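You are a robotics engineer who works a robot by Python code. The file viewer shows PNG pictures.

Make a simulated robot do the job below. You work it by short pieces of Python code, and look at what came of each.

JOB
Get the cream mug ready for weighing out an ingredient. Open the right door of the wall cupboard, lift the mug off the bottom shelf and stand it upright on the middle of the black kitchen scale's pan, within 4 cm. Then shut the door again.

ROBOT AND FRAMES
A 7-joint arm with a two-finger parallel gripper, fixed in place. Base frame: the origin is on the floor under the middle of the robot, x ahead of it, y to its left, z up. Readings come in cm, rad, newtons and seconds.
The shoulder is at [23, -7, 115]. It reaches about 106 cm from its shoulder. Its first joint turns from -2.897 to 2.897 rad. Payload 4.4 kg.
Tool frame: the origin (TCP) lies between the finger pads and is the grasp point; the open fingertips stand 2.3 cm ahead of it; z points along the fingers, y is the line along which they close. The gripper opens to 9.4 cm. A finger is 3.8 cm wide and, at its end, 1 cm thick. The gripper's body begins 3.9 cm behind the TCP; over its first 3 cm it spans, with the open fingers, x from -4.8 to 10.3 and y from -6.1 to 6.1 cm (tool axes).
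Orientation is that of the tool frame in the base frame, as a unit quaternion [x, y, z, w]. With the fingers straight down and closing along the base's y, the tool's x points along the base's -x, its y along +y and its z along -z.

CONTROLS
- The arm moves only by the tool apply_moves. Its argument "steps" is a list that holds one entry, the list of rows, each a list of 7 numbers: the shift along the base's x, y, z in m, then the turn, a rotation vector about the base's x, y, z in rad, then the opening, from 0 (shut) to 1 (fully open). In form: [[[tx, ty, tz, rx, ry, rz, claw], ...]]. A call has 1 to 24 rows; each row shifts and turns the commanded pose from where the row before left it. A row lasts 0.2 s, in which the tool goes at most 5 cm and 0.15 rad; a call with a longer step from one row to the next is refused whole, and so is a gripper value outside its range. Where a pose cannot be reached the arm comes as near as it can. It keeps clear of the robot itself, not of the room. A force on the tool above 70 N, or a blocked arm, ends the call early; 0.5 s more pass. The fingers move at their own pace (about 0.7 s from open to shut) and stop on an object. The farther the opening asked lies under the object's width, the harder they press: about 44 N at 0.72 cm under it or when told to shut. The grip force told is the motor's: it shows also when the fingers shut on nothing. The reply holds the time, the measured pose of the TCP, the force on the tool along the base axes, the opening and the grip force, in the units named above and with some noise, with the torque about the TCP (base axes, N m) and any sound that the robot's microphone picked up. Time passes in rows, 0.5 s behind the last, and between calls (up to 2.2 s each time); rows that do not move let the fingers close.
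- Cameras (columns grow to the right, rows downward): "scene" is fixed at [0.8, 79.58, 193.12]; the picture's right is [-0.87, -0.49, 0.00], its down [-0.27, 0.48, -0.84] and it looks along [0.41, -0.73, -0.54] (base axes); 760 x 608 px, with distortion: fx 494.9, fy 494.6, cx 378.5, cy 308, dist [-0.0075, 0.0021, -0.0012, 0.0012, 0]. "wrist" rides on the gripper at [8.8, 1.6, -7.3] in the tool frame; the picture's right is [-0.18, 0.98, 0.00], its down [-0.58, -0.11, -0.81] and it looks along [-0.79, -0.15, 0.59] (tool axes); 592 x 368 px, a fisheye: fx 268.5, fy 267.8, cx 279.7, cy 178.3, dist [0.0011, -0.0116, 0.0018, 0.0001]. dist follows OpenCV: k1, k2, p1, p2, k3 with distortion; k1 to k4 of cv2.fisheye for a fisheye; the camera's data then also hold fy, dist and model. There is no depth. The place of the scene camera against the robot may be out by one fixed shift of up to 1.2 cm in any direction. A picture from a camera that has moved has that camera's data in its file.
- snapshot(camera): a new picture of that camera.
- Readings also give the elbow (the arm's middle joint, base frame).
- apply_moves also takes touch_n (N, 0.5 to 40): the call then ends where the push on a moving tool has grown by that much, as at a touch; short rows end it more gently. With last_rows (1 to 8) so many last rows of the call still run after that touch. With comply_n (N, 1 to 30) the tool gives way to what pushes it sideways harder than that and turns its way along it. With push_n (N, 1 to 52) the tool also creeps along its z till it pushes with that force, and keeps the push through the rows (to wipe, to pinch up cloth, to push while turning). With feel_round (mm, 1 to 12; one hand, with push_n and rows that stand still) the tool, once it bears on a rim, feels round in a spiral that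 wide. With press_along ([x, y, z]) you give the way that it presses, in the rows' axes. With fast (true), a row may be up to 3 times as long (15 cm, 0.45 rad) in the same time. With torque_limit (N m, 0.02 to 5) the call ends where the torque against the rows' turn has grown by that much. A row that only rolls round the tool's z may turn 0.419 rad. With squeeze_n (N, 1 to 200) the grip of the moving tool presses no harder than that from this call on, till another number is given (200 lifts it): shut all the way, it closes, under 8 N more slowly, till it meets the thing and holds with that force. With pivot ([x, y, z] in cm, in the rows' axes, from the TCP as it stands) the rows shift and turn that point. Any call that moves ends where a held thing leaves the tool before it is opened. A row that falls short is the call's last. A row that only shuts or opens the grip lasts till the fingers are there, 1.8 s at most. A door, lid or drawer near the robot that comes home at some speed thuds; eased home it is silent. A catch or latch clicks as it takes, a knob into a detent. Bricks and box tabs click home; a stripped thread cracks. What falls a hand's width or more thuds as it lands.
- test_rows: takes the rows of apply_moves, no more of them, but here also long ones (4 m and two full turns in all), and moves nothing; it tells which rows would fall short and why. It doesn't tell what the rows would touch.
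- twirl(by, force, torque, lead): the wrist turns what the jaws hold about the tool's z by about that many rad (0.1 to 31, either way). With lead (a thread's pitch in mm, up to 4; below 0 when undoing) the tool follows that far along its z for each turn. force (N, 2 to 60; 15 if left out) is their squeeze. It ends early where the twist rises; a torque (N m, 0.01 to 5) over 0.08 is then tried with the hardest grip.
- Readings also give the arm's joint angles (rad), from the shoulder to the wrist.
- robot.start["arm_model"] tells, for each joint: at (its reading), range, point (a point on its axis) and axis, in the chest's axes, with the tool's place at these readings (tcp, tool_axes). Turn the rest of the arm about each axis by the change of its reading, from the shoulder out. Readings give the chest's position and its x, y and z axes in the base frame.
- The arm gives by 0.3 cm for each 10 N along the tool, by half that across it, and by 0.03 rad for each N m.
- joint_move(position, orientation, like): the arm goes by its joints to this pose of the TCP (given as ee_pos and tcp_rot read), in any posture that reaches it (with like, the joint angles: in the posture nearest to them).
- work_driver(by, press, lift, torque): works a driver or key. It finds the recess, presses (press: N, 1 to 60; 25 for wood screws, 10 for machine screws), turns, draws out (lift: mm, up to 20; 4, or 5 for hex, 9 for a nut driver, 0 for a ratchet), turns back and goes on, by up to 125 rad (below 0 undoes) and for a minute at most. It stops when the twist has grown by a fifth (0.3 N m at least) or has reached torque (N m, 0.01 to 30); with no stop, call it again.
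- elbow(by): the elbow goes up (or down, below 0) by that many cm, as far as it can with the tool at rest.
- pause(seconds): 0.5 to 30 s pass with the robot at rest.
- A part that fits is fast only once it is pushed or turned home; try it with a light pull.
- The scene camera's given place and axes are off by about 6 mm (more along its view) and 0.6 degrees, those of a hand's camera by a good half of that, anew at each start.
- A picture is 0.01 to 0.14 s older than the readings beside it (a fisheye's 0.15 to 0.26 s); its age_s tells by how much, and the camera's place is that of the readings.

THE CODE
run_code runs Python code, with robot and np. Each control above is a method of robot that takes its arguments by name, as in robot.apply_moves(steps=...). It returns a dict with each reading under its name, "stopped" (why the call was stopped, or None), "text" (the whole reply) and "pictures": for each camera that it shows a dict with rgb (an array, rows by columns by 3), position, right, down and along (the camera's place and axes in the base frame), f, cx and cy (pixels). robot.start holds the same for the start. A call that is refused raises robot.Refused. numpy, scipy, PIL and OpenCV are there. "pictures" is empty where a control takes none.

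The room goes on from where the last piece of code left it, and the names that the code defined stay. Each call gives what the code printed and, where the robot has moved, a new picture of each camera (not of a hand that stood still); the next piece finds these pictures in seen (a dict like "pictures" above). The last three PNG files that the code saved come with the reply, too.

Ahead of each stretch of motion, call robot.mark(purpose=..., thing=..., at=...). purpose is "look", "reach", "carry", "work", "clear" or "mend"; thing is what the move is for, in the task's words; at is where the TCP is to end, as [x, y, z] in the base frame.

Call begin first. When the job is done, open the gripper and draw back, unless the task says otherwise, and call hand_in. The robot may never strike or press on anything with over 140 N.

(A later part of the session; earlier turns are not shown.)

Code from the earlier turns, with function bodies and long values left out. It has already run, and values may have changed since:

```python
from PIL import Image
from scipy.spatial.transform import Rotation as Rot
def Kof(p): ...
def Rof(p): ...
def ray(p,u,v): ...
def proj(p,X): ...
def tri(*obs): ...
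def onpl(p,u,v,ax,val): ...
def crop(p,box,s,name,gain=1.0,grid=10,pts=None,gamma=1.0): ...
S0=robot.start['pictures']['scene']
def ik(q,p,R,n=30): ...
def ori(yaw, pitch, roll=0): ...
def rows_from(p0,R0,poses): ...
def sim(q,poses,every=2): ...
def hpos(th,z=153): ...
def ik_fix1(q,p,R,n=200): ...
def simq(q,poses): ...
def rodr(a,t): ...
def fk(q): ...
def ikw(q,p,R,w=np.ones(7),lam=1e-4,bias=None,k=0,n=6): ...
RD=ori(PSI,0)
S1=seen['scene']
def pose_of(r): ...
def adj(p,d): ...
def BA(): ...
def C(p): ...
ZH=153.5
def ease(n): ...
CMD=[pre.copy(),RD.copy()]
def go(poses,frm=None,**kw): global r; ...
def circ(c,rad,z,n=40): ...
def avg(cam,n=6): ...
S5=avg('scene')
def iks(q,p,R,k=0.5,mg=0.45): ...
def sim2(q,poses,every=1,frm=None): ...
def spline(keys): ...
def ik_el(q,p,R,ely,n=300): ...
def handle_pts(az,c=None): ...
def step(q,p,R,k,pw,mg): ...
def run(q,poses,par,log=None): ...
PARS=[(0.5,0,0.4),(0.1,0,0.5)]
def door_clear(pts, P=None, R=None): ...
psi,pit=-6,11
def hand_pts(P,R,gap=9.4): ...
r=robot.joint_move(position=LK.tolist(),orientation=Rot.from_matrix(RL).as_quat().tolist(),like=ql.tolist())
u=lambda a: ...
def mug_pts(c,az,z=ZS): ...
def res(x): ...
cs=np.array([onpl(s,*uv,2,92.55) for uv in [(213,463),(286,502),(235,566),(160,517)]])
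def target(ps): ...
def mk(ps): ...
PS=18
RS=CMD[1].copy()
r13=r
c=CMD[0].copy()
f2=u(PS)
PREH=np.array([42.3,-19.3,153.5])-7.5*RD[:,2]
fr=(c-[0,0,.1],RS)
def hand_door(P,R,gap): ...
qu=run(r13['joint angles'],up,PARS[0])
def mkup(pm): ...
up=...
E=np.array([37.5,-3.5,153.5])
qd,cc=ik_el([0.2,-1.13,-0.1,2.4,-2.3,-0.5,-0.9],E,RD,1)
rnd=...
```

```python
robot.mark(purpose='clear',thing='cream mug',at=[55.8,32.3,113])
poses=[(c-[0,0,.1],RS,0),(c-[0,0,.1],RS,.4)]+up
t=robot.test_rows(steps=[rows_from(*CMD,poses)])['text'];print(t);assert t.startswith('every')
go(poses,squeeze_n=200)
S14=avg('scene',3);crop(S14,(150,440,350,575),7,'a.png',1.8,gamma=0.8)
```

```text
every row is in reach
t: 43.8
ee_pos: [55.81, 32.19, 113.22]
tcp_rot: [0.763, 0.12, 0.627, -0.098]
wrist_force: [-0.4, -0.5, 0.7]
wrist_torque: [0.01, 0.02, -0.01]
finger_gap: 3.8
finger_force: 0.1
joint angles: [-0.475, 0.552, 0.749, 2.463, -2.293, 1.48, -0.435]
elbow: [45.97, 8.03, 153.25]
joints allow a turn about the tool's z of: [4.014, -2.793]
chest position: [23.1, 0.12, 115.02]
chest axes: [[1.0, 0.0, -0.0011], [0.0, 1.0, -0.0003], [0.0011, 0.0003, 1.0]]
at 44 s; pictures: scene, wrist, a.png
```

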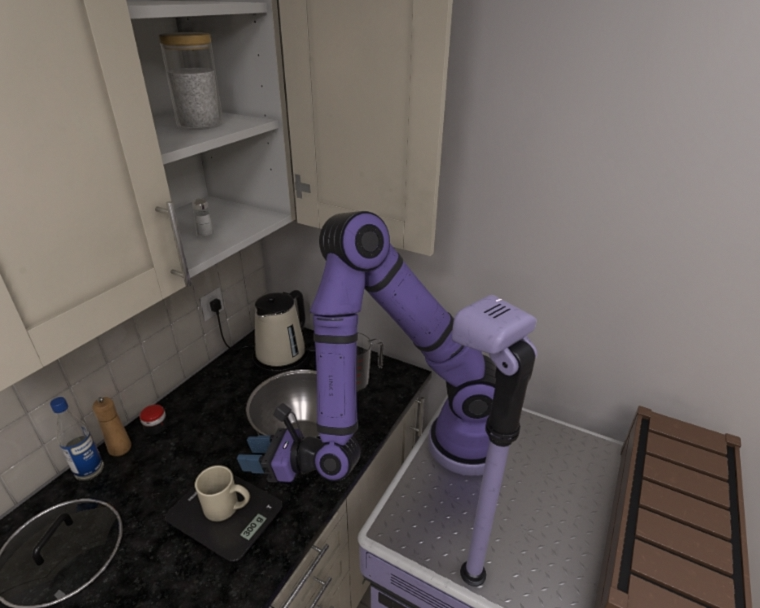

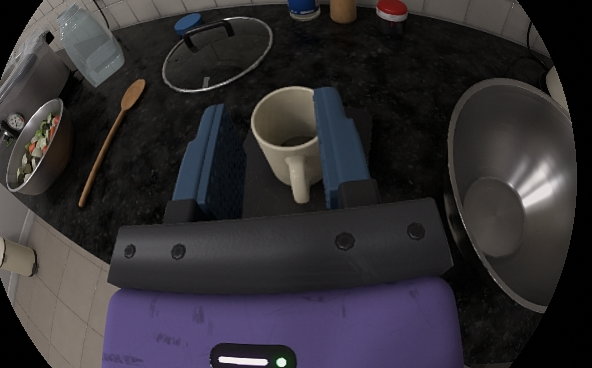

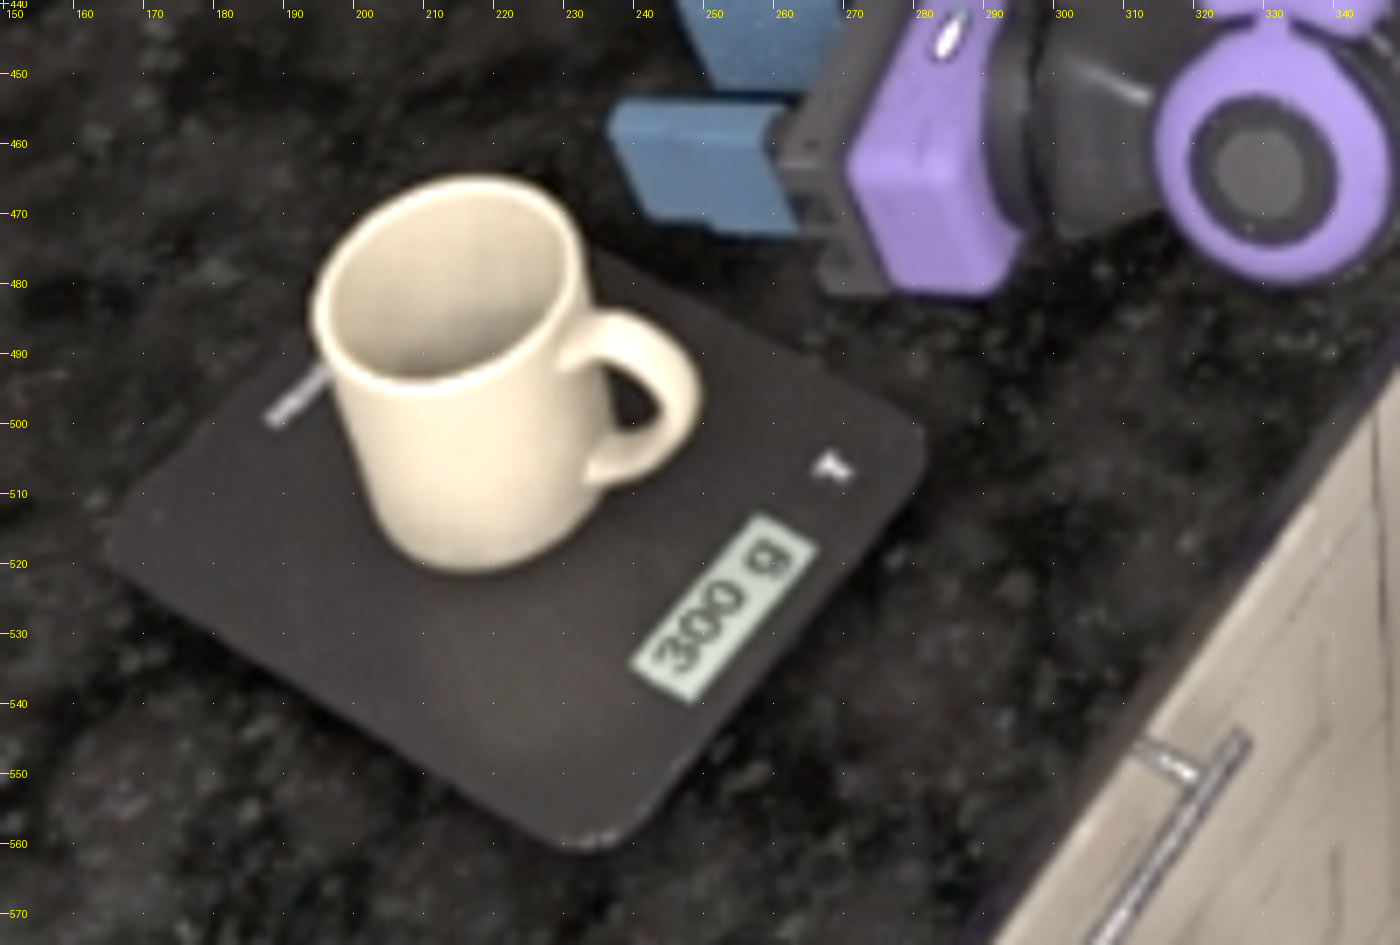

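```python
s=C(S14);print('mug centre',onpl(s,213.5,480,2,92.6+9.55),'pan centre',cs.mean(0))
def edge(p,v,u0,u1):
    a=p['rgb'][v-3:v+4,u0:u1].astype(float).mean(0);d=a[:,0]-a[:,2];g=np.abs(np.diff(d));i=g.argmax();j=np.arange(max(0,i-2),min(len(g),i+3));return u0+.5+(g[j]*j).sum()/g[j].sum()
print('door edge px',[(round(edge(S5,v,430,460),1),round(edge(S14,v,430,460),1)) for v in (30,80,130)])
qu=np.array(r['joint angles'])
cl=[(door_clear(fk(qu+(qd-qu)*s_)[2]),hand_door(*fk(qu+(qd-qu)*s_)[:2],3.8)) for s_ in np.linspace(0,1,25)];print(np.min(cl,0))
assert np.min(cl,0)[0]>11 and np.min(cl,0)[1]>3
robot.mark(purpose='reach',thing='handle of the right door of the wall cupboard',at=[42.4,-19.3,153.5])
r=robot.joint_move(position=E.tolist(),orientation=Rot.from_matrix(RD).as_quat().tolist(),like=qd.tolist())
print(r['text']);CMD[:]=[E.copy(),RD.copy()]
```

```text
mug centre [ 66.28  35.79 102.15] pan centre [65.33 35.93 92.55]
door edge px [(np.float64(450.3), np.float64(450.2)), (np.float64(446.4), np.float64(446.3)), (np.float64(442.6), np.float64(442.6))]
[12.59551848  4.2070368 ]
Traceback (most recent call last):
  File "code53", line 10, in <module>
    r=robot.joint_move(position=E.tolist(),orientation=Rot.from_matrix(RD).as_quat().tolist(),like=qd.tolist())
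Refused: it found no way there; nothing moved
at 44 s; pictures: scene, wrist
```

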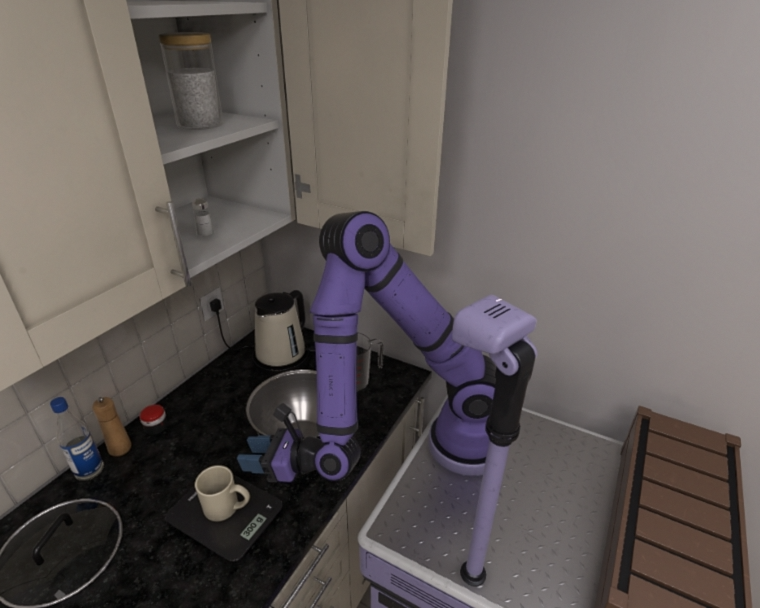

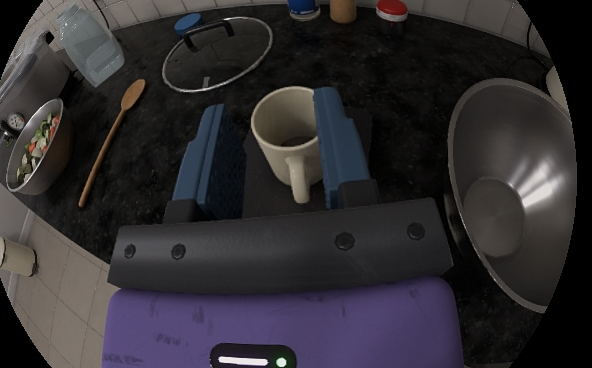

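```python
c=CMD[0].copy();print(c)
rise=spline([(0,*c,PS,pit,.4),(1,55.8,32.2,115,17.5,10.5,.4),(3,55.7,30.5,123.5,15,7.5,.4),(5,55.3,27,132,13,4.5,.4),(7,54,21.8,139.8,11.5,1.5,.4),(9,52.3,16.8,145,11,0,.4),(10,51.8,15.8,146,11,0,.4)])
log=[];qu2=run(qu,rise,PARS[0],log);print(qu2.round(2),round(min(door_clear(l[2]) for l in log),1))
for s_ in np.linspace(0,1,9):
    Pp,R,pts,_=fk(qu2+(qd-qu2)*s_);print(Pp.round(1),'el',pts[3].round(0),'wr',pts[5].round(0),'arm-door',round(door_clear(pts),1),'hand-door',round(hand_door(Pp,R,3.8),1))
print(np.linalg.norm(np.array(rows_from(*CMD,rise))[:,:3],axis=1).round(3))
print(robot.test_rows(steps=[rows_from(*CMD,rise)])['text'])
```

```text
[ 55.8  32.3 113. ]
[-0.25 -0.57  0.49  2.44 -1.99  0.51 -0.81] 14.8
[ 51.8  15.8 146. ] el [  1. -11. 156.] wr [ 34.  12. 146.] arm-door 24.8 hand-door 22.1
[ 51.7  12.8 147.6] el [ -2. -10. 155.] wr [ 34.  10. 148.] arm-door 23.3 hand-door 19.2
[ 51.1   9.8 149.1] el [ -5.  -9. 153.] wr [ 34.   7. 149.] arm-door 21.4 hand-door 16.2
[ 49.9   7.  150.5] el [ -7.  -8. 151.] wr [ 32.   4. 151.] arm-door 19.2 hand-door 13.4
[ 48.2   4.3 151.6] el [-10.  -7. 148.] wr [ 31.   1. 152.] arm-door 17.5 hand-door 10.7
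[ 46.1   1.8 152.5] el [-12.  -5. 146.] wr [ 29.  -1. 153.] arm-door 16.7 hand-door 8.3
[ 43.6  -0.3 153.1] el [-14.  -3. 143.] wr [ 26.  -3. 153.] arm-door 17.0 hand-door 7.0
[ 40.7  -2.1 153.5] el [-16.  -1. 140.] wr [ 23.  -5. 154.] arm-door 18.3 hand-door 5.3
[ 37.5  -3.5 153.5] el [-17.   1. 137.] wr [ 20.  -7. 153.] arm-door 20.5 hand-door 5.8
[0.02  0.039 0.048 0.046 0.047 0.049 0.046 0.042 0.032 0.015]
every row is in reach
at 44 s; pictures: scene, wrist
```

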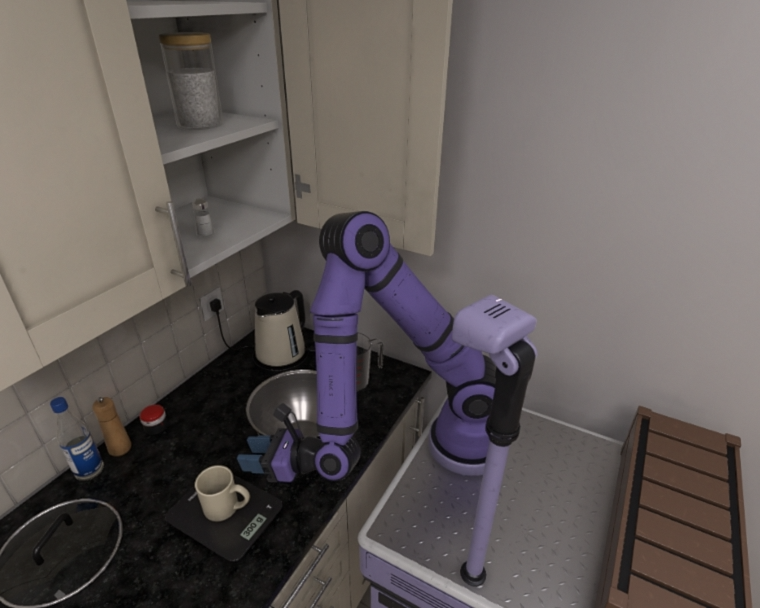

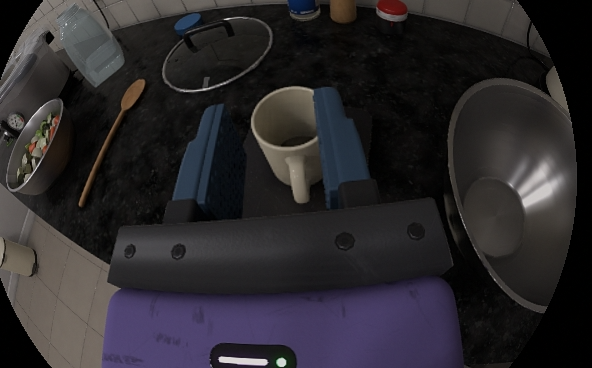

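```python
robot.mark(purpose='reach',thing='handle of the right door of the wall cupboard',at=[42.4,-19.3,153.5])
go(rise)
qu2=np.array(r['joint angles'])
cl=[(door_clear(fk(qu2+(qd-qu2)*s_)[2]),hand_door(*fk(qu2+(qd-qu2)*s_)[:2],3.8)) for s_ in np.linspace(0,1,25)];print(np.min(cl,0))
assert not r['stopped'] and np.min(cl,0)[0]>11 and np.min(cl,0)[1]>3
r=robot.joint_move(position=E.tolist(),orientation=Rot.from_matrix(RD).as_quat().tolist(),like=qd.tolist())
print(r['text']);CMD[:]=[E.copy(),RD.copy()]
```

```text
t: 46.7
ee_pos: [51.83, 15.62, 145.97]
tcp_rot: [0.705, 0.068, 0.703, -0.066]
wrist_force: [-0.6, 0.1, 0.6]
wrist_torque: [-0.05, -0.01, 0.0]
finger_gap: 3.8
finger_force: 0.0
joint angles: [-0.26, -0.567, 0.482, 2.443, -1.988, 0.517, -0.819]
elbow: [1.28, -10.75, 156.42]
joints allow a turn about the tool's z of: [4.014, -3.142]
chest position: [23.1, -0.14, 114.99]
chest axes: [[1.0, -0.0001, -0.0007], [0.0001, 1.0, 0.0001], [0.0007, -0.0001, 1.0]]
[16.60164469  5.20508285]
Traceback (most recent call last):
  File "code55", line 7, in <module>
    r=robot.joint_move(position=E.tolist(),orientation=Rot.from_matrix(RD).as_quat().tolist(),like=qd.tolist())
Refused: it found no way there; nothing moved
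at 47 s; pictures: scene, wrist
```

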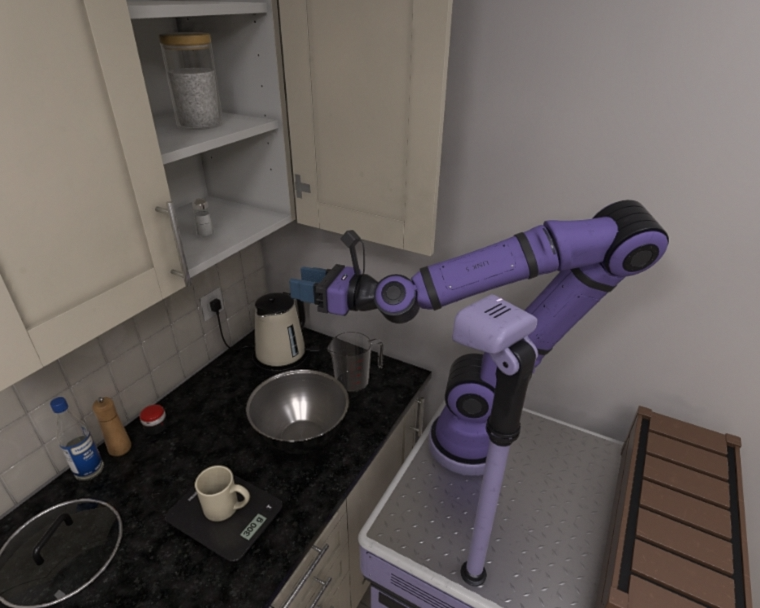

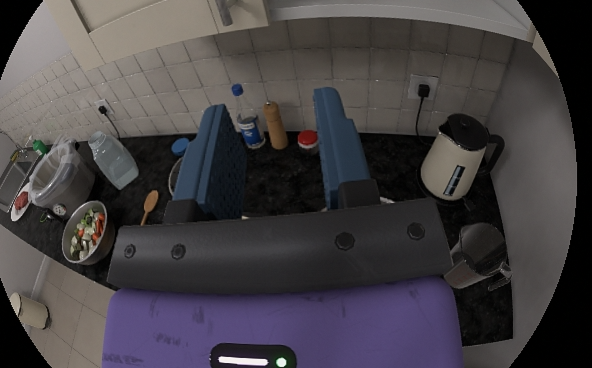

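```python
c=CMD[0].copy();r15=r
rnd=spline([(0,38,-3.7,153.5,11,0,.4),(2,35,-8.5,153.5,11,0,.37),(4,34,-15.3,153.5,11,0,.3),(6,34.7,-20.2,153.5,11,0,.3),(8,38.6,-20.05,153.5,11,0,.3),(10,41.7,-19.4,153.5,11,0,.3),(11,42.3,-19.3,153.5,11,0,.3)])
def mkx(pm):
    return spline([(0,*c,11,0,.4),(1,51.3,14.6,147,11,pm*.3,.4),(3,49.3,10.3,150.2,11,pm*.8,.4),(5,46.6,6,152.2,11,pm,.4),(7,43.3,1.8,153.2,11,pm*.8,.4),(9,39.8,-1.9,153.5,11,pm*.25,.4),(10,38,-3.7,153.5,11,0,.4)])
for pm in (0,-1,-2,-3,-4,-5,-6,-8,-10):
  for par in PARS+[(0.05,9,0)]:
    log=[];run(r15['joint angles'],mkx(pm)+rnd,par,log)
    print(pm,'emax',round(max(l[3] for l in log),3),[ (round(log[i][2][3][1]),round(float(log[i][1][4]),1),round(float(log[i][1][5]),2)) for i in (2,3,4,5,6,7,9,15,20)])
```

```text
0 emax 0.0 [(-11, -1.8, 0.28), (-10, -1.7, 0.15), (-12, -1.4, 0.15), (-18, -1.3, 0.26), (-23, -1.2, 0.35), (-26, -1.2, 0.43), (-32, -1.1, 0.57), (-43, -1.0, 0.84), (-39, -1.0, 0.56)]
0 emax 0.0 [(-11, -1.8, 0.28), (-10, -1.7, 0.15), (-12, -1.4, 0.15), (-18, -1.3, 0.26), (-23, -1.2, 0.35), (-26, -1.2, 0.43), (-32, -1.1, 0.57), (-44, -1.0, 0.85), (-42, -1.1, 0.66)]
0 emax 0.0 [(-11, -1.8, 0.28), (-10, -1.7, 0.15), (-12, -1.4, 0.15), (-18, -1.3, 0.26), (-22, -1.2, 0.35), (-26, -1.2, 0.43), (-32, -1.1, 0.57), (-44, -1.0, 0.87), (-44, -1.2, 0.7)]
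-1 emax 0.0 [(-12, -1.9, 0.3), (-11, -1.8, 0.19), (-5, -1.7, -0.02), (1, -1.8, -0.25), (2, -1.9, -0.34), (3, -1.9, -0.43), (5, -2.1, -0.57), (-3, -2.3, -0.74), (-8, -2.1, -0.53)]
-1 emax 0.0 [(-12, -1.9, 0.3), (-11, -1.8, 0.19), (-5, -1.7, -0.02), (1, -1.8, -0.25), (2, -1.9, -0.34), (3, -1.9, -0.42), (4, -2.1, -0.57), (-3, -2.3, -0.73), (-9, -2.1, -0.52)]
-1 emax 0.0 [(-12, -1.9, 0.3), (-11, -1.8, 0.2), (-5, -1.7, -0.03), (1, -1.8, -0.25), (3, -1.9, -0.35), (4, -1.9, -0.43), (5, -2.1, -0.57), (-3, -2.3, -0.74), (-8, -2.1, -0.54)]
-2 emax 0.0 [(-12, -1.9, 0.33), (-12, -1.9, 0.23), (-10, -1.8, 0.1), (-3, -1.8, -0.15), (0, -1.9, -0.28), (2, -1.9, -0.39), (4, -2.1, -0.55), (-3, -2.3, -0.72), (-9, -2.2, -0.51)]
-2 emax 0.0 [(-12, -1.9, 0.33), (-12, -1.9, 0.23), (-10, -1.8, 0.1), (-3, -1.8, -0.15), (0, -1.9, -0.28), (2, -1.9, -0.38), (4, -2.1, -0.55), (-4, -2.3, -0.71), (-9, -2.2, -0.51)]
-2 emax 0.0 [(-12, -1.9, 0.33), (-12, -1.9, 0.23), (-10, -1.8, 0.1), (-2, -1.8, -0.16), (1, -1.9, -0.29), (2, -1.9, -0.39), (4, -2.1, -0.55), (-3, -2.3, -0.72), (-8, -2.1, -0.53)]
-3 emax 0.0 [(-13, -2.0, 0.35), (-13, -1.9, 0.27), (-12, -1.9, 0.16), (-7, -1.8, -0.04), (-2, -1.9, -0.22), (1, -2.0, -0.35), (3, -2.1, -0.53), (-4, -2.3, -0.71), (-10, -2.2, -0.5)]
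-3 emax 0.0 [(-13, -2.0, 0.35), (-13, -1.9, 0.27), (-11, -1.9, 0.16), (-7, -1.8, -0.04), (-2, -1.9, -0.22), (1, -2.0, -0.35), (3, -2.1, -0.53), (-4, -2.3, -0.7), (-10, -2.2, -0.49)]
-3 emax 0.0 [(-13, -2.0, 0.35), (-13, -1.9, 0.27), (-12, -1.9, 0.16), (-7, -1.8, -0.04), (-2, -1.9, -0.23), (1, -2.0, -0.35), (3, -2.1, -0.54), (-4, -2.3, -0.71), (-9, -2.2, -0.52)]
-4 emax 0.0 [(-13, -2.0, 0.37), (-14, -2.0, 0.3), (-13, -1.9, 0.2), (-10, -1.9, 0.04), (-4, -1.9, -0.16), (-1, -2.0, -0.31), (3, -2.1, -0.52), (-4, -2.3, -0.7), (-10, -2.2, -0.49)]
-4 emax 0.0 [(-13, -2.0, 0.37), (-14, -2.0, 0.3), (-13, -1.9, 0.2), (-10, -1.9, 0.04), (-4, -1.9, -0.16), (-1, -2.0, -0.31), (3, -2.1, -0.52), (-5, -2.3, -0.69), (-10, -2.2, -0.48)]
-4 emax 0.0 [(-13, -2.0, 0.38), (-14, -2.0, 0.3), (-13, -1.9, 0.2), (-10, -1.9, 0.04), (-4, -1.9, -0.16), (0, -2.0, -0.32), (3, -2.1, -0.53), (-4, -2.3, -0.7), (-9, -2.2, -0.51)]
-5 emax 0.0 [(-14, -2.0, 0.4), (-14, -2.0, 0.33), (-14, -2.0, 0.24), (-12, -1.9, 0.1), (-7, -1.9, -0.09), (-2, -2.0, -0.27), (2, -2.1, -0.51), (-5, -2.3, -0.69), (-10, -2.2, -0.48)]
-5 emax 0.0 [(-14, -2.0, 0.4), (-14, -2.0, 0.33), (-14, -2.0, 0.24), (-12, -1.9, 0.1), (-7, -1.9, -0.09), (-2, -2.0, -0.27), (2, -2.1, -0.51), (-5, -2.4, -0.68), (-11, -2.2, -0.47)]
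-5 emax 0.0 [(-14, -2.0, 0.4), (-14, -2.0, 0.33), (-14, -2.0, 0.24), (-12, -1.9, 0.1), (-6, -1.9, -0.1), (-2, -2.0, -0.28), (2, -2.1, -0.52), (-5, -2.3, -0.7), (-10, -2.2, -0.5)]
-6 emax 0.0 [(-14, -2.1, 0.42), (-15, -2.1, 0.36), (-15, -2.0, 0.28), (-13, -2.0, 0.15), (-9, -2.0, -0.04), (-3, -2.0, -0.24), (1, -2.2, -0.5), (-5, -2.3, -0.68), (-11, -2.2, -0.47)]
-6 emax 0.0 [(-14, -2.1, 0.42), (-15, -2.1, 0.36), (-15, -2.0, 0.28), (-13, -2.0, 0.15), (-9, -2.0, -0.04), (-3, -2.0, -0.24), (1, -2.2, -0.5), (-6, -2.4, -0.67), (-11, -2.3, -0.46)]
-6 emax 0.0 [(-14, -2.1, 0.42), (-15, -2.1, 0.36), (-15, -2.0, 0.28), (-13, -2.0, 0.15), (-9, -1.9, -0.04), (-3, -2.0, -0.24), (2, -2.1, -0.51), (-5, -2.3, -0.69), (-10, -2.2, -0.49)]
-8 emax 0.0 [(-14, -2.1, 0.46), (-15, -2.1, 0.41), (-16, -2.1, 0.34), (-15, -2.1, 0.22), (-12, -2.0, 0.06), (-6, -2.0, -0.17), (1, -2.2, -0.48), (-6, -2.4, -0.67), (-12, -2.3, -0.46)]
-8 emax 0.0 [(-14, -2.1, 0.46), (-15, -2.1, 0.41), (-16, -2.1, 0.34), (-15, -2.1, 0.22), (-12, -2.0, 0.06), (-6, -2.0, -0.17), (1, -2.2, -0.48), (-6, -2.4, -0.66), (-12, -2.3, -0.45)]
-8 emax 0.0 [(-14, -2.1, 0.46), (-16, -2.1, 0.41), (-16, -2.1, 0.34), (-15, -2.1, 0.23), (-12, -2.0, 0.06), (-6, -2.0, -0.17), (1, -2.2, -0.49), (-6, -2.4, -0.68), (-11, -2.2, -0.48)]
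-10 emax 0.0 [(-15, -2.2, 0.5), (-16, -2.2, 0.46), (-17, -2.2, 0.4), (-16, -2.1, 0.29), (-14, -2.1, 0.13), (-8, -2.1, -0.1), (0, -2.2, -0.46), (-7, -2.4, -0.65), (-12, -2.3, -0.44)]
-10 emax 0.0 [(-15, -2.2, 0.5), (-16, -2.2, 0.46), (-17, -2.2, 0.4), (-16, -2.1, 0.29), (-14, -2.1, 0.13), (-8, -2.1, -0.1), (0, -2.2, -0.46), (-7, -2.4, -0.65), (-13, -2.3, -0.44)]
-10 emax 0.0 [(-15, -2.2, 0.5), (-16, -2.2, 0.46), (-17, -2.2, 0.4), (-17, -2.1, 0.29), (-14, -2.1, 0.13), (-8, -2.1, -0.11), (0, -2.2, -0.47), (-6, -2.4, -0.66), (-11, -2.2, -0.47)]
at 47 s; pictures: none, as the robot has not moved
```

```python
X=mkx(-5)
t=robot.test_rows(steps=[rows_from(*CMD,X+rnd)])['text'];print(t);assert t.startswith('every')
go(X[:8])
assert not r['stopped'] and r['joint angles'][5]<-0.1 and r['elbow'][1]>-12
rnd2=spline([(0,38,-3.7,153.5,11,0,.4),(2,34.8,-8.5,153.5,11,0,.32),(4,33.9,-15.3,153.5,11,0,.32),(6,34.7,-20.0,153.5,11,0,.32),(7,35.8,-20.55,153.5,11,0,.32)])
go(X[8:]+rnd2)
```

```text
every row is in reach
t: 48.8
ee_pos: [41.48, -0.11, 153.27]
tcp_rot: [0.687, 0.066, 0.72, -0.07]
wrist_force: [0.1, -0.1, 0.0]
wrist_torque: [0.03, -0.04, 0.02]
finger_gap: 3.8
finger_force: 0.1
joint angles: [0.106, -1.075, 0.108, 2.459, -1.997, -0.265, -1.021]
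elbow: [-15.9, -2.66, 140.76]
joints allow a turn about the tool's z of: [4.189, -2.793]
chest position: [23.07, -0.15, 115.0]
chest axes: [[1.0, 0.0001, -0.0004], [-0.0001, 1.0, 0.0002], [0.0004, -0.0002, 1.0]]
t: 50.9
ee_pos: [35.71, -20.78, 153.47]
tcp_rot: [0.705, 0.068, 0.703, -0.067]
wrist_force: [0.7, 0.4, -0.3]
wrist_torque: [0.04, 0.04, -0.01]
finger_gap: 2.97
finger_force: 0.0
joint angles: [0.047, -1.1, -0.485, 2.337, -2.379, -0.641, -1.131]
elbow: [-16.97, -7.04, 139.3]
joints allow a turn about the tool's z of: [4.538, -2.269]
chest position: [23.07, -0.18, 115.0]
chest axes: [[1.0, -0.0001, -0.0004], [0.0001, 1.0, 0.0004], [0.0004, -0.0004, 1.0]]
at 51 s; pictures: scene, wrist
```

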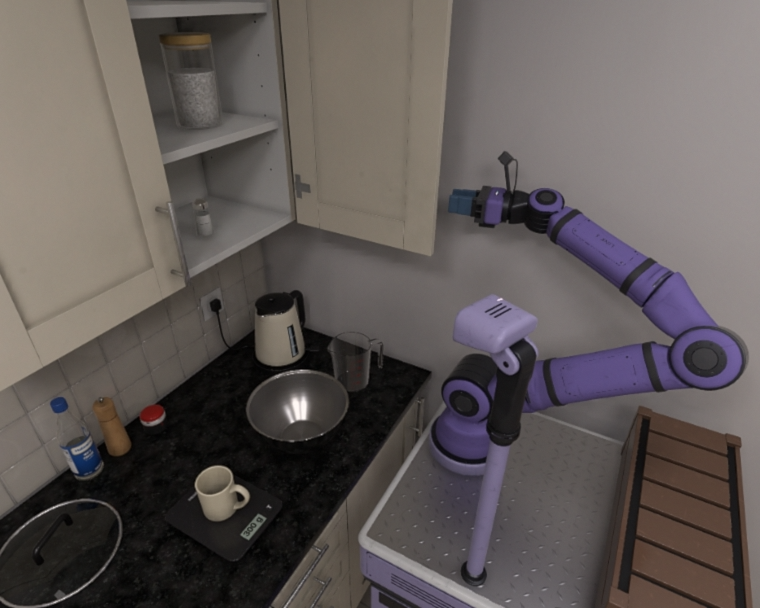

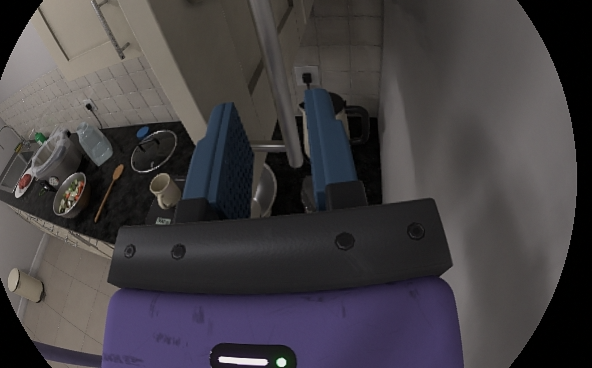

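```python
W16=seen['wrist'];w=C(W16);r16=r
print([onpl(w,*uv,0,42.6).tolist() for uv in [(259.5,2),(278,80),(295.5,162)]],hpos(89.5))
crop(W16,(190,0,370,200),6,'a.png',1.6,pts=proj(w,[hpos(89.5,z) for z in (144.6,147,150,153,156,158)]))
GH=hpos(89.5,ZH)-0.2*RD[:,2];a=CMD[0]
app=[(a+(GH-a)*s_,RD,.32) for s_ in ease(5)]+[(GH,RD,0)]
ths=[88.5,86,82,77,71.5,66,60.5,55,49.5,44,38.5,33,27.5,22.5,18,14,10.5,7.7,5.6,4.2,3.5]
cls=[(hpos(t,ZH)-0.2*RD[:,2],RD,0) for t in ths]
for par in PARS+[(0.05,9,0)]:
    log=[];run(r16['joint angles'],app+cls+[(hpos(0,ZH),RD,0)],par,log);print([(l[2][3].round(0).tolist(),round(float(l[1][4]),1),round(float(l[1][5]),2)) for l in log[5::3]],max(l[3] for l in log))
print(robot.test_rows(steps=[rows_from(*CMD,app[-2:]+cls)])['text'])
```

```text
[[42.6, -19.25, 158.16], [42.6, -19.26, 153.02], [42.6, -19.23, 144.9]] [ 42.5681433  -19.30097147 153.        ]
[([-14.0, -12.0, 143.0], -2.3, -0.45), ([-14.0, -10.0, 143.0], -2.2, -0.41), ([-14.0, -7.0, 144.0], -2.1, -0.28), ([-10.0, -7.0, 148.0], -2.0, -0.05), ([-1.0, -9.0, 155.0], -2.0, 0.23), ([9.0, -8.0, 160.0], -2.1, 0.38), ([16.0, -7.0, 161.0], -2.2, 0.43), ([18.0, -6.0, 162.0], -2.2, 0.44)] 0.0001852387130141649
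[([-14.0, -12.0, 143.0], -2.3, -0.45), ([-14.0, -10.0, 143.0], -2.2, -0.41), ([-14.0, -6.0, 144.0], -2.1, -0.28), ([-10.0, -7.0, 148.0], -2.0, -0.05), ([-1.0, -9.0, 155.0], -2.0, 0.24), ([9.0, -8.0, 160.0], -2.1, 0.39), ([16.0, -7.0, 161.0], -2.2, 0.44), ([18.0, -6.0, 162.0], -2.2, 0.45)] 0.0001843282319337665
[([-14.0, -11.0, 144.0], -2.2, -0.47), ([-14.0, -9.0, 143.0], -2.2, -0.43), ([-14.0, -5.0, 144.0], -2.1, -0.3), ([-10.0, -6.0, 148.0], -1.9, -0.06), ([-0.0, -10.0, 155.0], -2.0, 0.27), ([10.0, -9.0, 160.0], -2.1, 0.41), ([16.0, -7.0, 161.0], -2.1, 0.45), ([19.0, -7.0, 162.0], -2.2, 0.46)] 0.00018393641829296794
every row is in reach
at 51 s; pictures: scene, wrist, a.png
```

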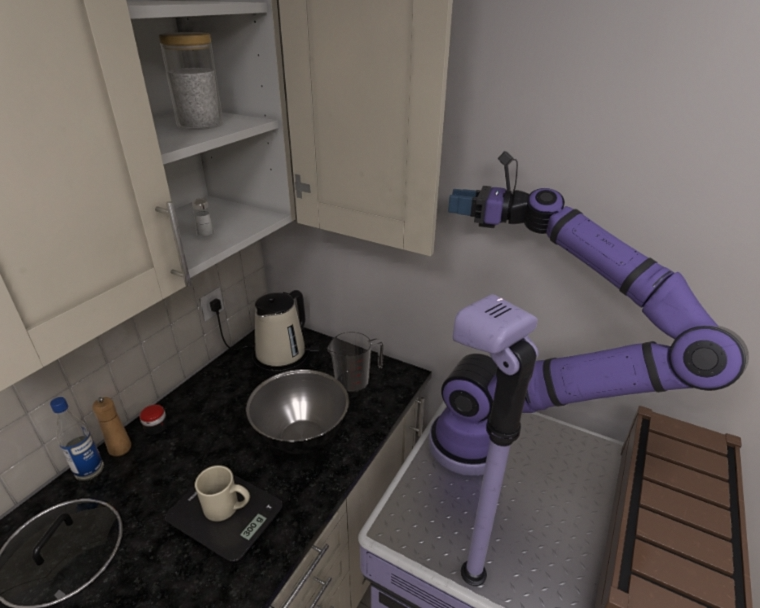

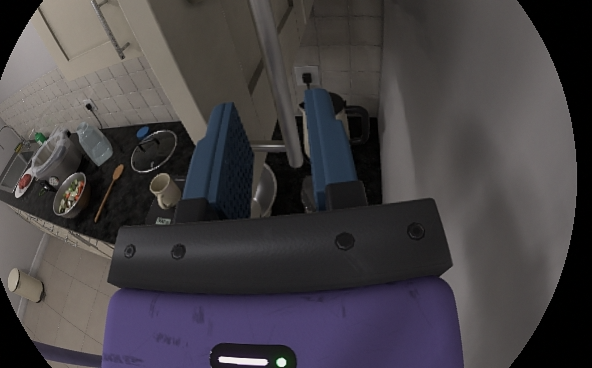

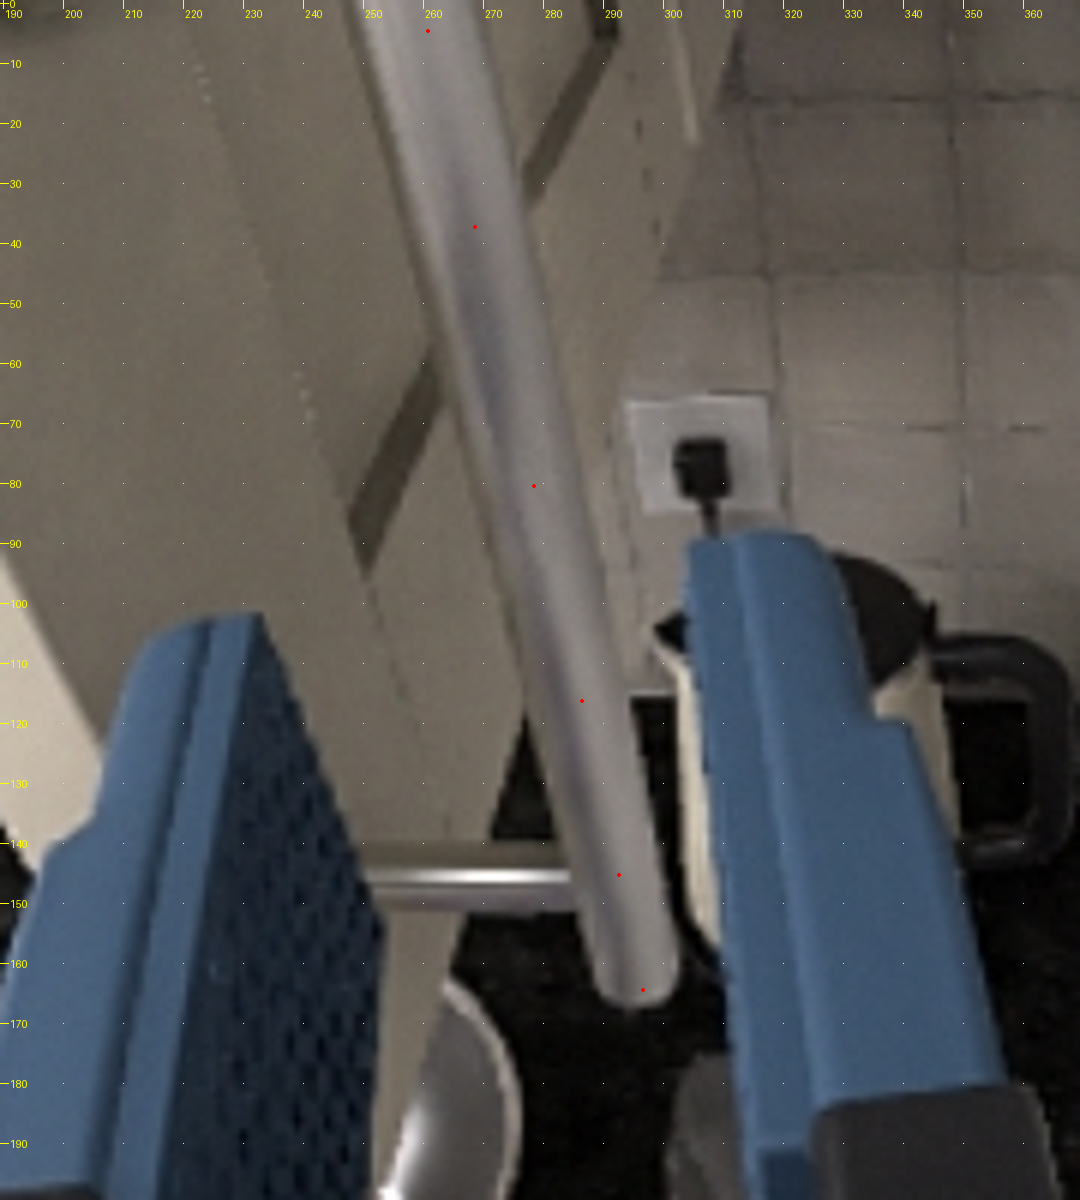

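```python
GH=hpos(89.5,ZH)-0.25*RD[:,2];a=CMD[0]
app=[(a+(GH-a)*s_,RD,.32) for s_ in ease(5)]+[(GH,RD,0)]
go(app,squeeze_n=18)
assert not r['stopped'] and 0.9<r['finger_gap']<1.4 and np.linalg.norm(r['wrist_force'])<8
robot.mark(purpose='work',thing='right door of the wall cupboard',at=[float(x) for x in hpos(0,ZH)])
go(cls);print(CMD[0])
```

```text
t: 53.8
ee_pos: [42.23, -19.47, 153.52]
tcp_rot: [0.705, 0.067, 0.703, -0.067]
wrist_force: [1.0, -0.3, 2.4]
wrist_torque: [-0.03, 0.39, 0.02]
finger_gap: 1.16
finger_force: 19.8
joint angles: [-0.079, -0.997, -0.45, 2.353, -2.279, -0.457, -1.208]
elbow: [-14.01, -11.44, 143.63]
joints allow a turn about the tool's z of: [4.538, -2.269]
chest position: [23.08, -0.18, 115.0]
chest axes: [[1.0, 0.0, -0.0005], [0.0, 1.0, 0.0004], [0.0005, -0.0004, 1.0]]
t: 58.3
ee_pos: [71.17, 18.12, 153.57]
tcp_rot: [0.706, 0.068, 0.702, -0.067]
wrist_force: [6.4, 2.0, 0.9]
wrist_torque: [-0.07, -0.01, -0.04]
finger_gap: 1.17
finger_force: 19.6
joint angles: [-0.141, -0.176, 0.41, 2.025, -2.182, 0.436, -0.836]
elbow: [18.3, -5.71, 161.39]
joints allow a turn about the tool's z of: [4.014, -2.967]
chest position: [23.17, 0.03, 114.82]
chest axes: [[1.0, 0.0, -0.0013], [0.0, 1.0, -0.0001], [0.0013, 0.0001, 1.0]]
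[ 70.76984985  18.1159706  153.5       ]
at 58 s; pictures: scene, wrist
```

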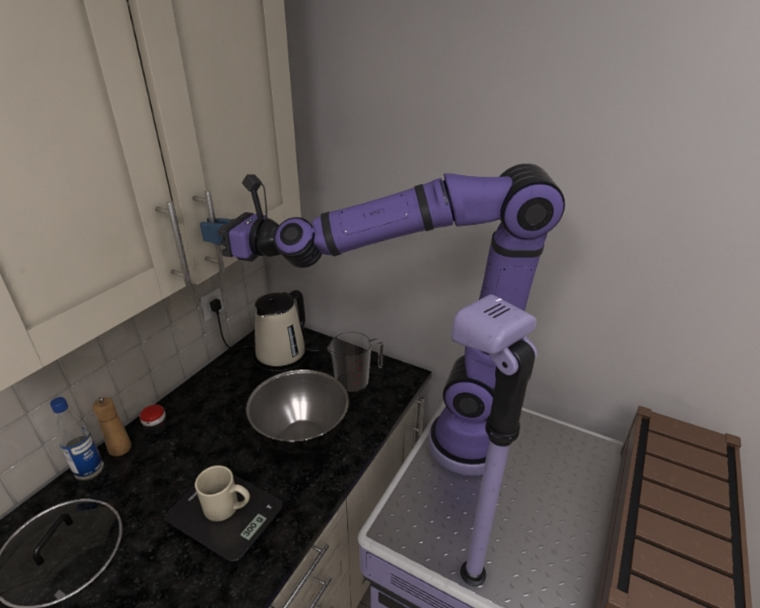

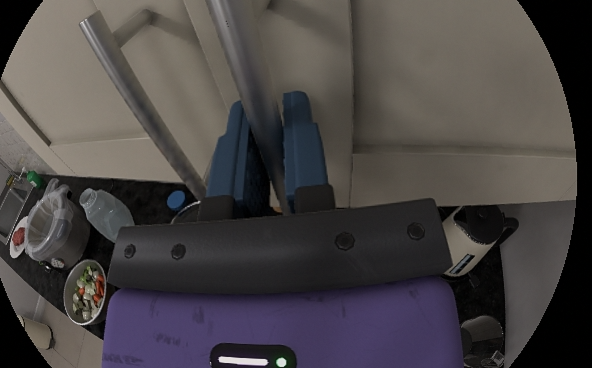

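```python
poses=[(hpos(t,ZH)-0.2*RD[:,2],RD,0) for t in (2.8,2.1,1.45,0.9,0.45,0.1,-0.15)]
go(poses);print(CMD[0])
```

```text
t: 59.9
ee_pos: [72.62, 18.28, 153.57]
tcp_rot: [0.705, 0.067, 0.703, -0.067]
wrist_force: [-9.1, -2.9, 1.2]
wrist_torque: [0.07, -0.15, -0.06]
finger_gap: 1.15
finger_force: 20.1
joint angles: [-0.141, -0.141, 0.405, 1.997, -2.203, 0.442, -0.831]
elbow: [19.97, -5.97, 161.92]
joints allow a turn about the tool's z of: [3.84, -2.967]
chest position: [23.03, -0.08, 114.96]
chest axes: [[1.0, 0.0, -0.0005], [0.0, 1.0, 0.0003], [0.0005, -0.0003, 1.0]]
heard: click
[ 72.94335377  18.42166919 153.5       ]
at 60 s; pictures: scene, wrist
```

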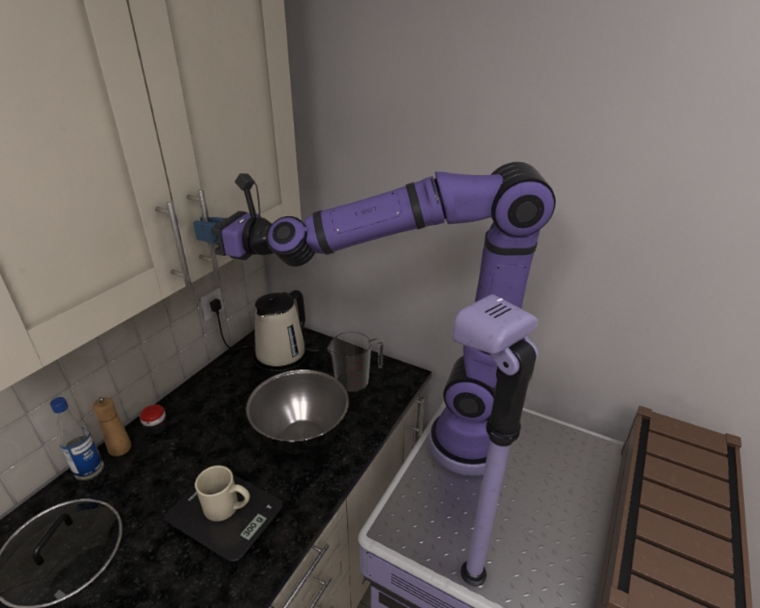

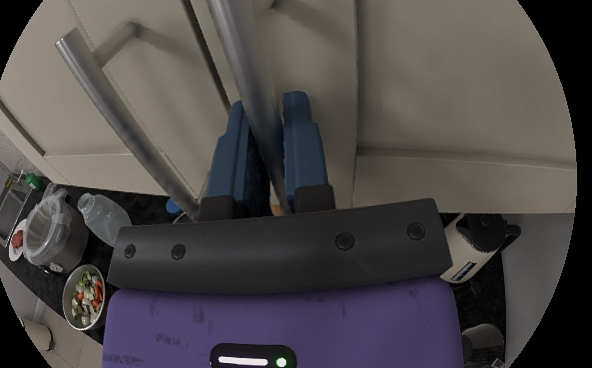

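```python
a=CMD[0].copy();END=a-15*RD[:,2]
poses=[(a-d*RD[:,2],RD,cl_) for d,cl_ in [(0.35,0),(0.35,.38),(1.5,.38),(4,.38),(7.3,.45),(10.6,.7),(13.3,1),(14.6,1),(15,1)]]
log=[];run(r['joint angles'],poses,PARS[0],log);print(log[-1][2][3])
robot.mark(purpose='clear',thing='right door of the wall cupboard',at=[float(x) for x in END])
go(poses,squeeze_n=200)
SF=avg('scene',4)
d=np.abs(SF['rgb']*S1['rgb'].mean()/SF['rgb'].mean()-S1['rgb']).max(2)
Image.fromarray(np.clip(d*4,0,255).astype(np.uint8)).resize((1140,912)).save('a.png')
b=np.hstack([S0['rgb'][120:310,130:225],SF['rgb'][120:310,130:225]]);Image.fromarray(np.clip(b*1.3,0,255).astype(np.uint8)).resize((950,950),Image.BICUBIC).save('b.png')
crop(SF,(150,440,310,575),7,'c.png',1.8,gamma=0.8,pts=proj(C(SF),np.r_[circ(cs.mean(0),3.88,92.6+9.55)]))
```

```text
[  4.50474032  -7.52602215 157.92228959]
t: 62.2
ee_pos: [58.26, 15.45, 153.39]
tcp_rot: [0.705, 0.067, 0.703, -0.068]
wrist_force: [-0.7, 0.4, 0.7]
wrist_torque: [0.02, 0.0, 0.02]
finger_gap: 9.4
finger_force: 0.1
joint angles: [-0.113, -0.492, 0.443, 2.227, -1.976, 0.339, -0.929]
elbow: [4.11, -7.24, 157.81]
joints allow a turn about the tool's z of: [4.189, -2.967]
chest position: [23.07, -0.06, 114.96]
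chest axes: [[1.0, 0.0, -0.0007], [0.0, 1.0, 0.0001], [0.0007, -0.0001, 1.0]]
at 62 s; pictures: scene, wrist, a.png, b.png, c.png
```

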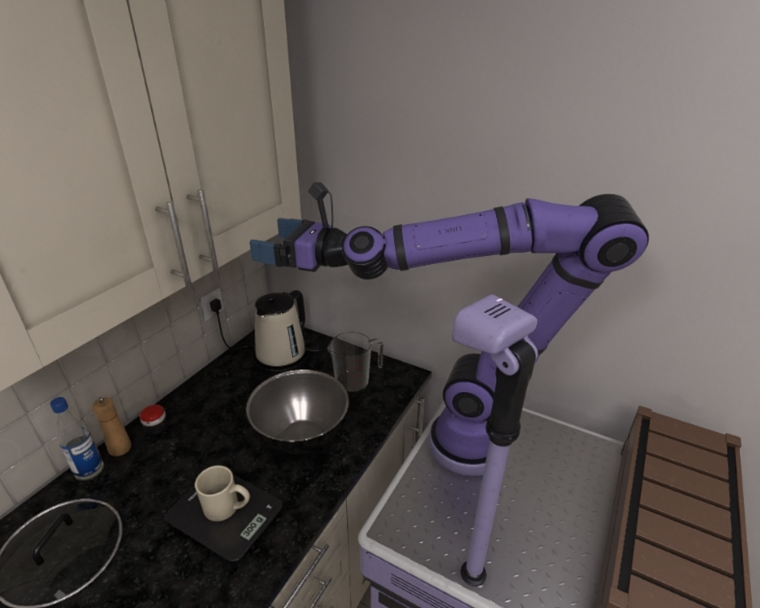

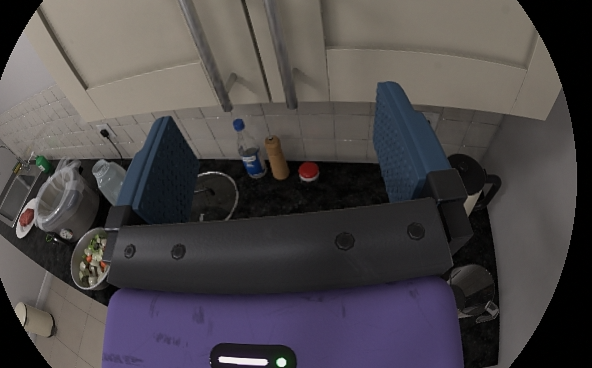

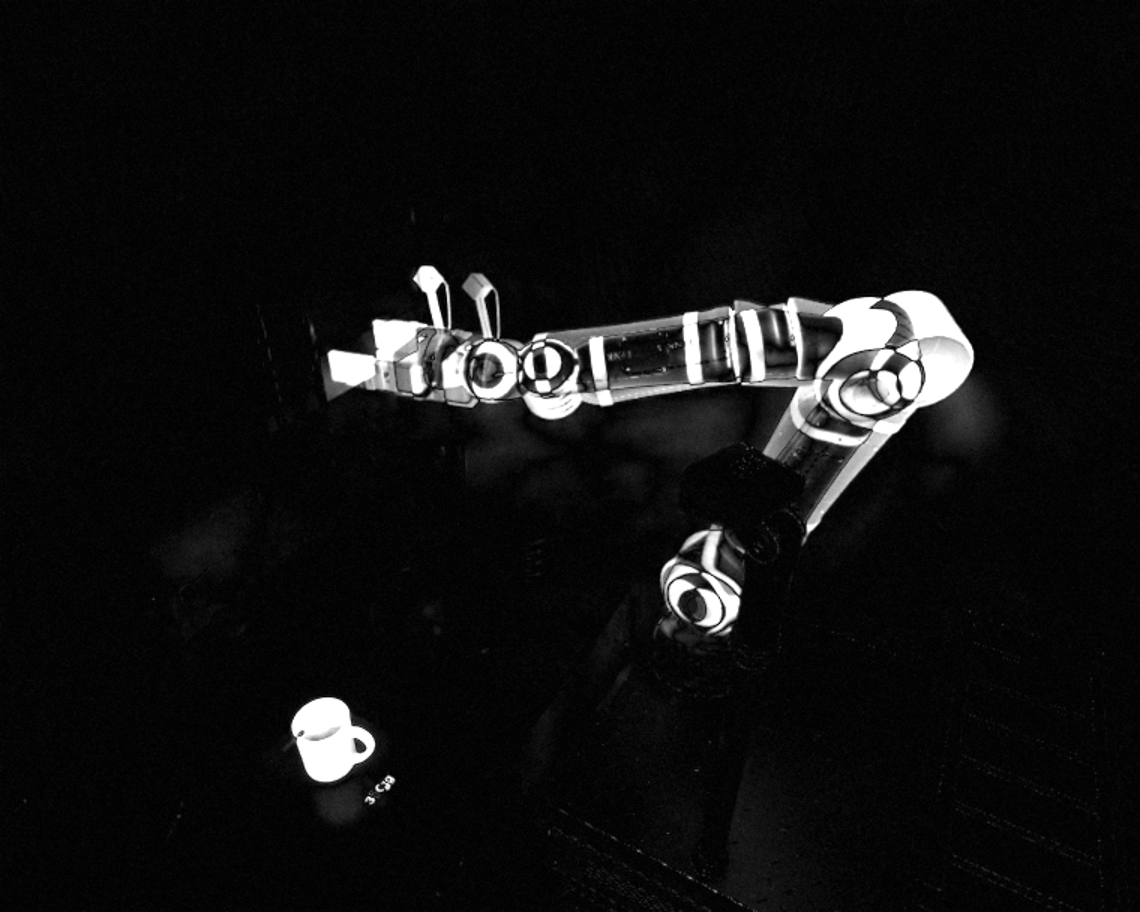

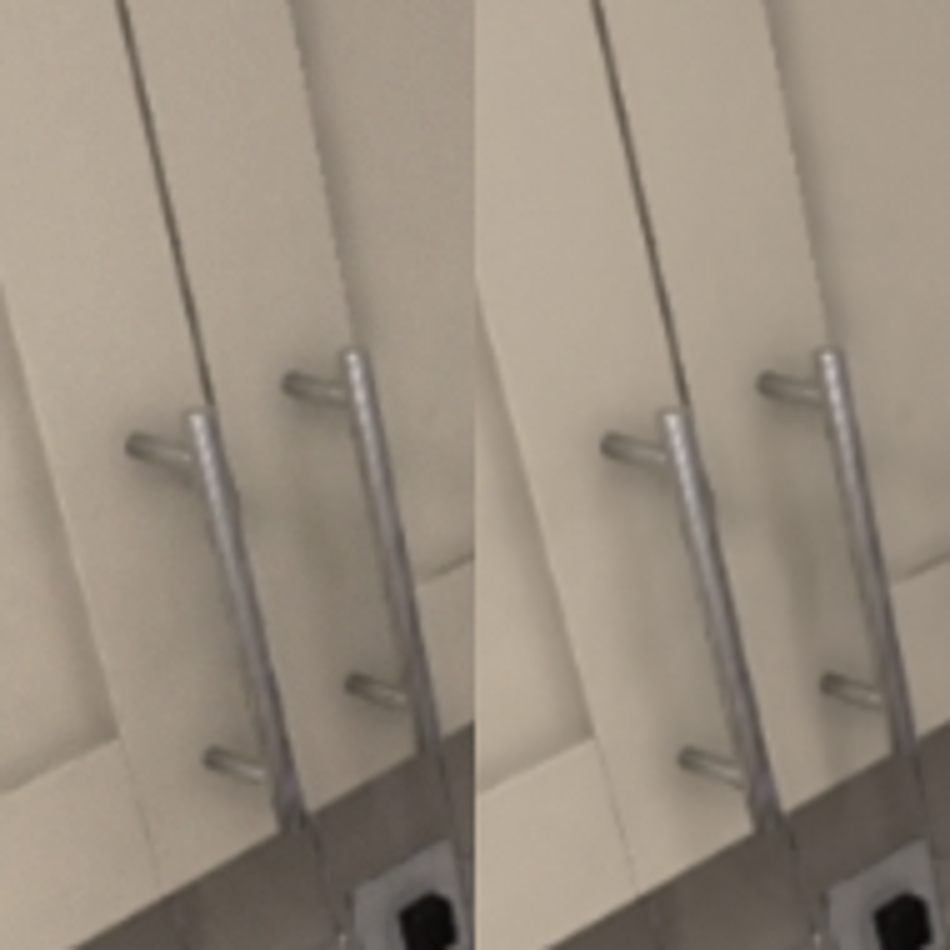

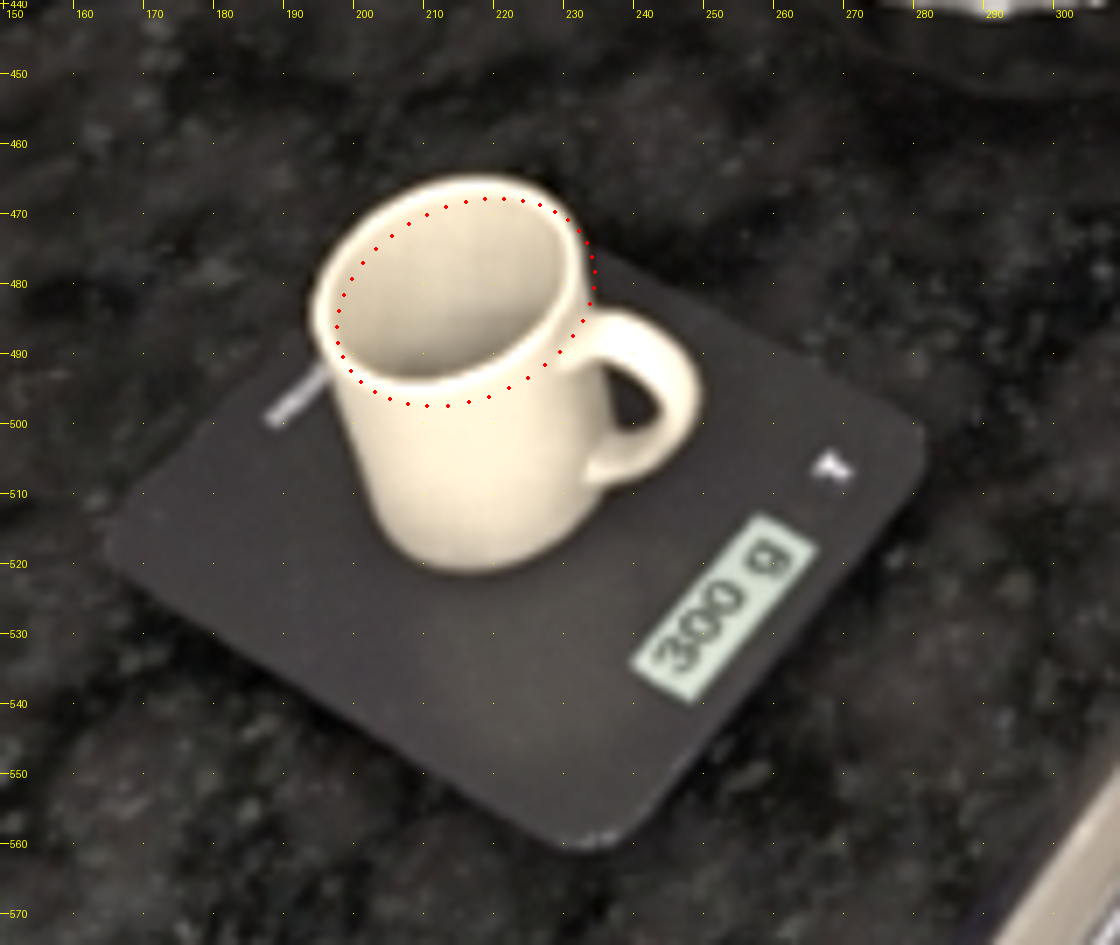

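Request:
hand_in()

```text
Handed in.
```

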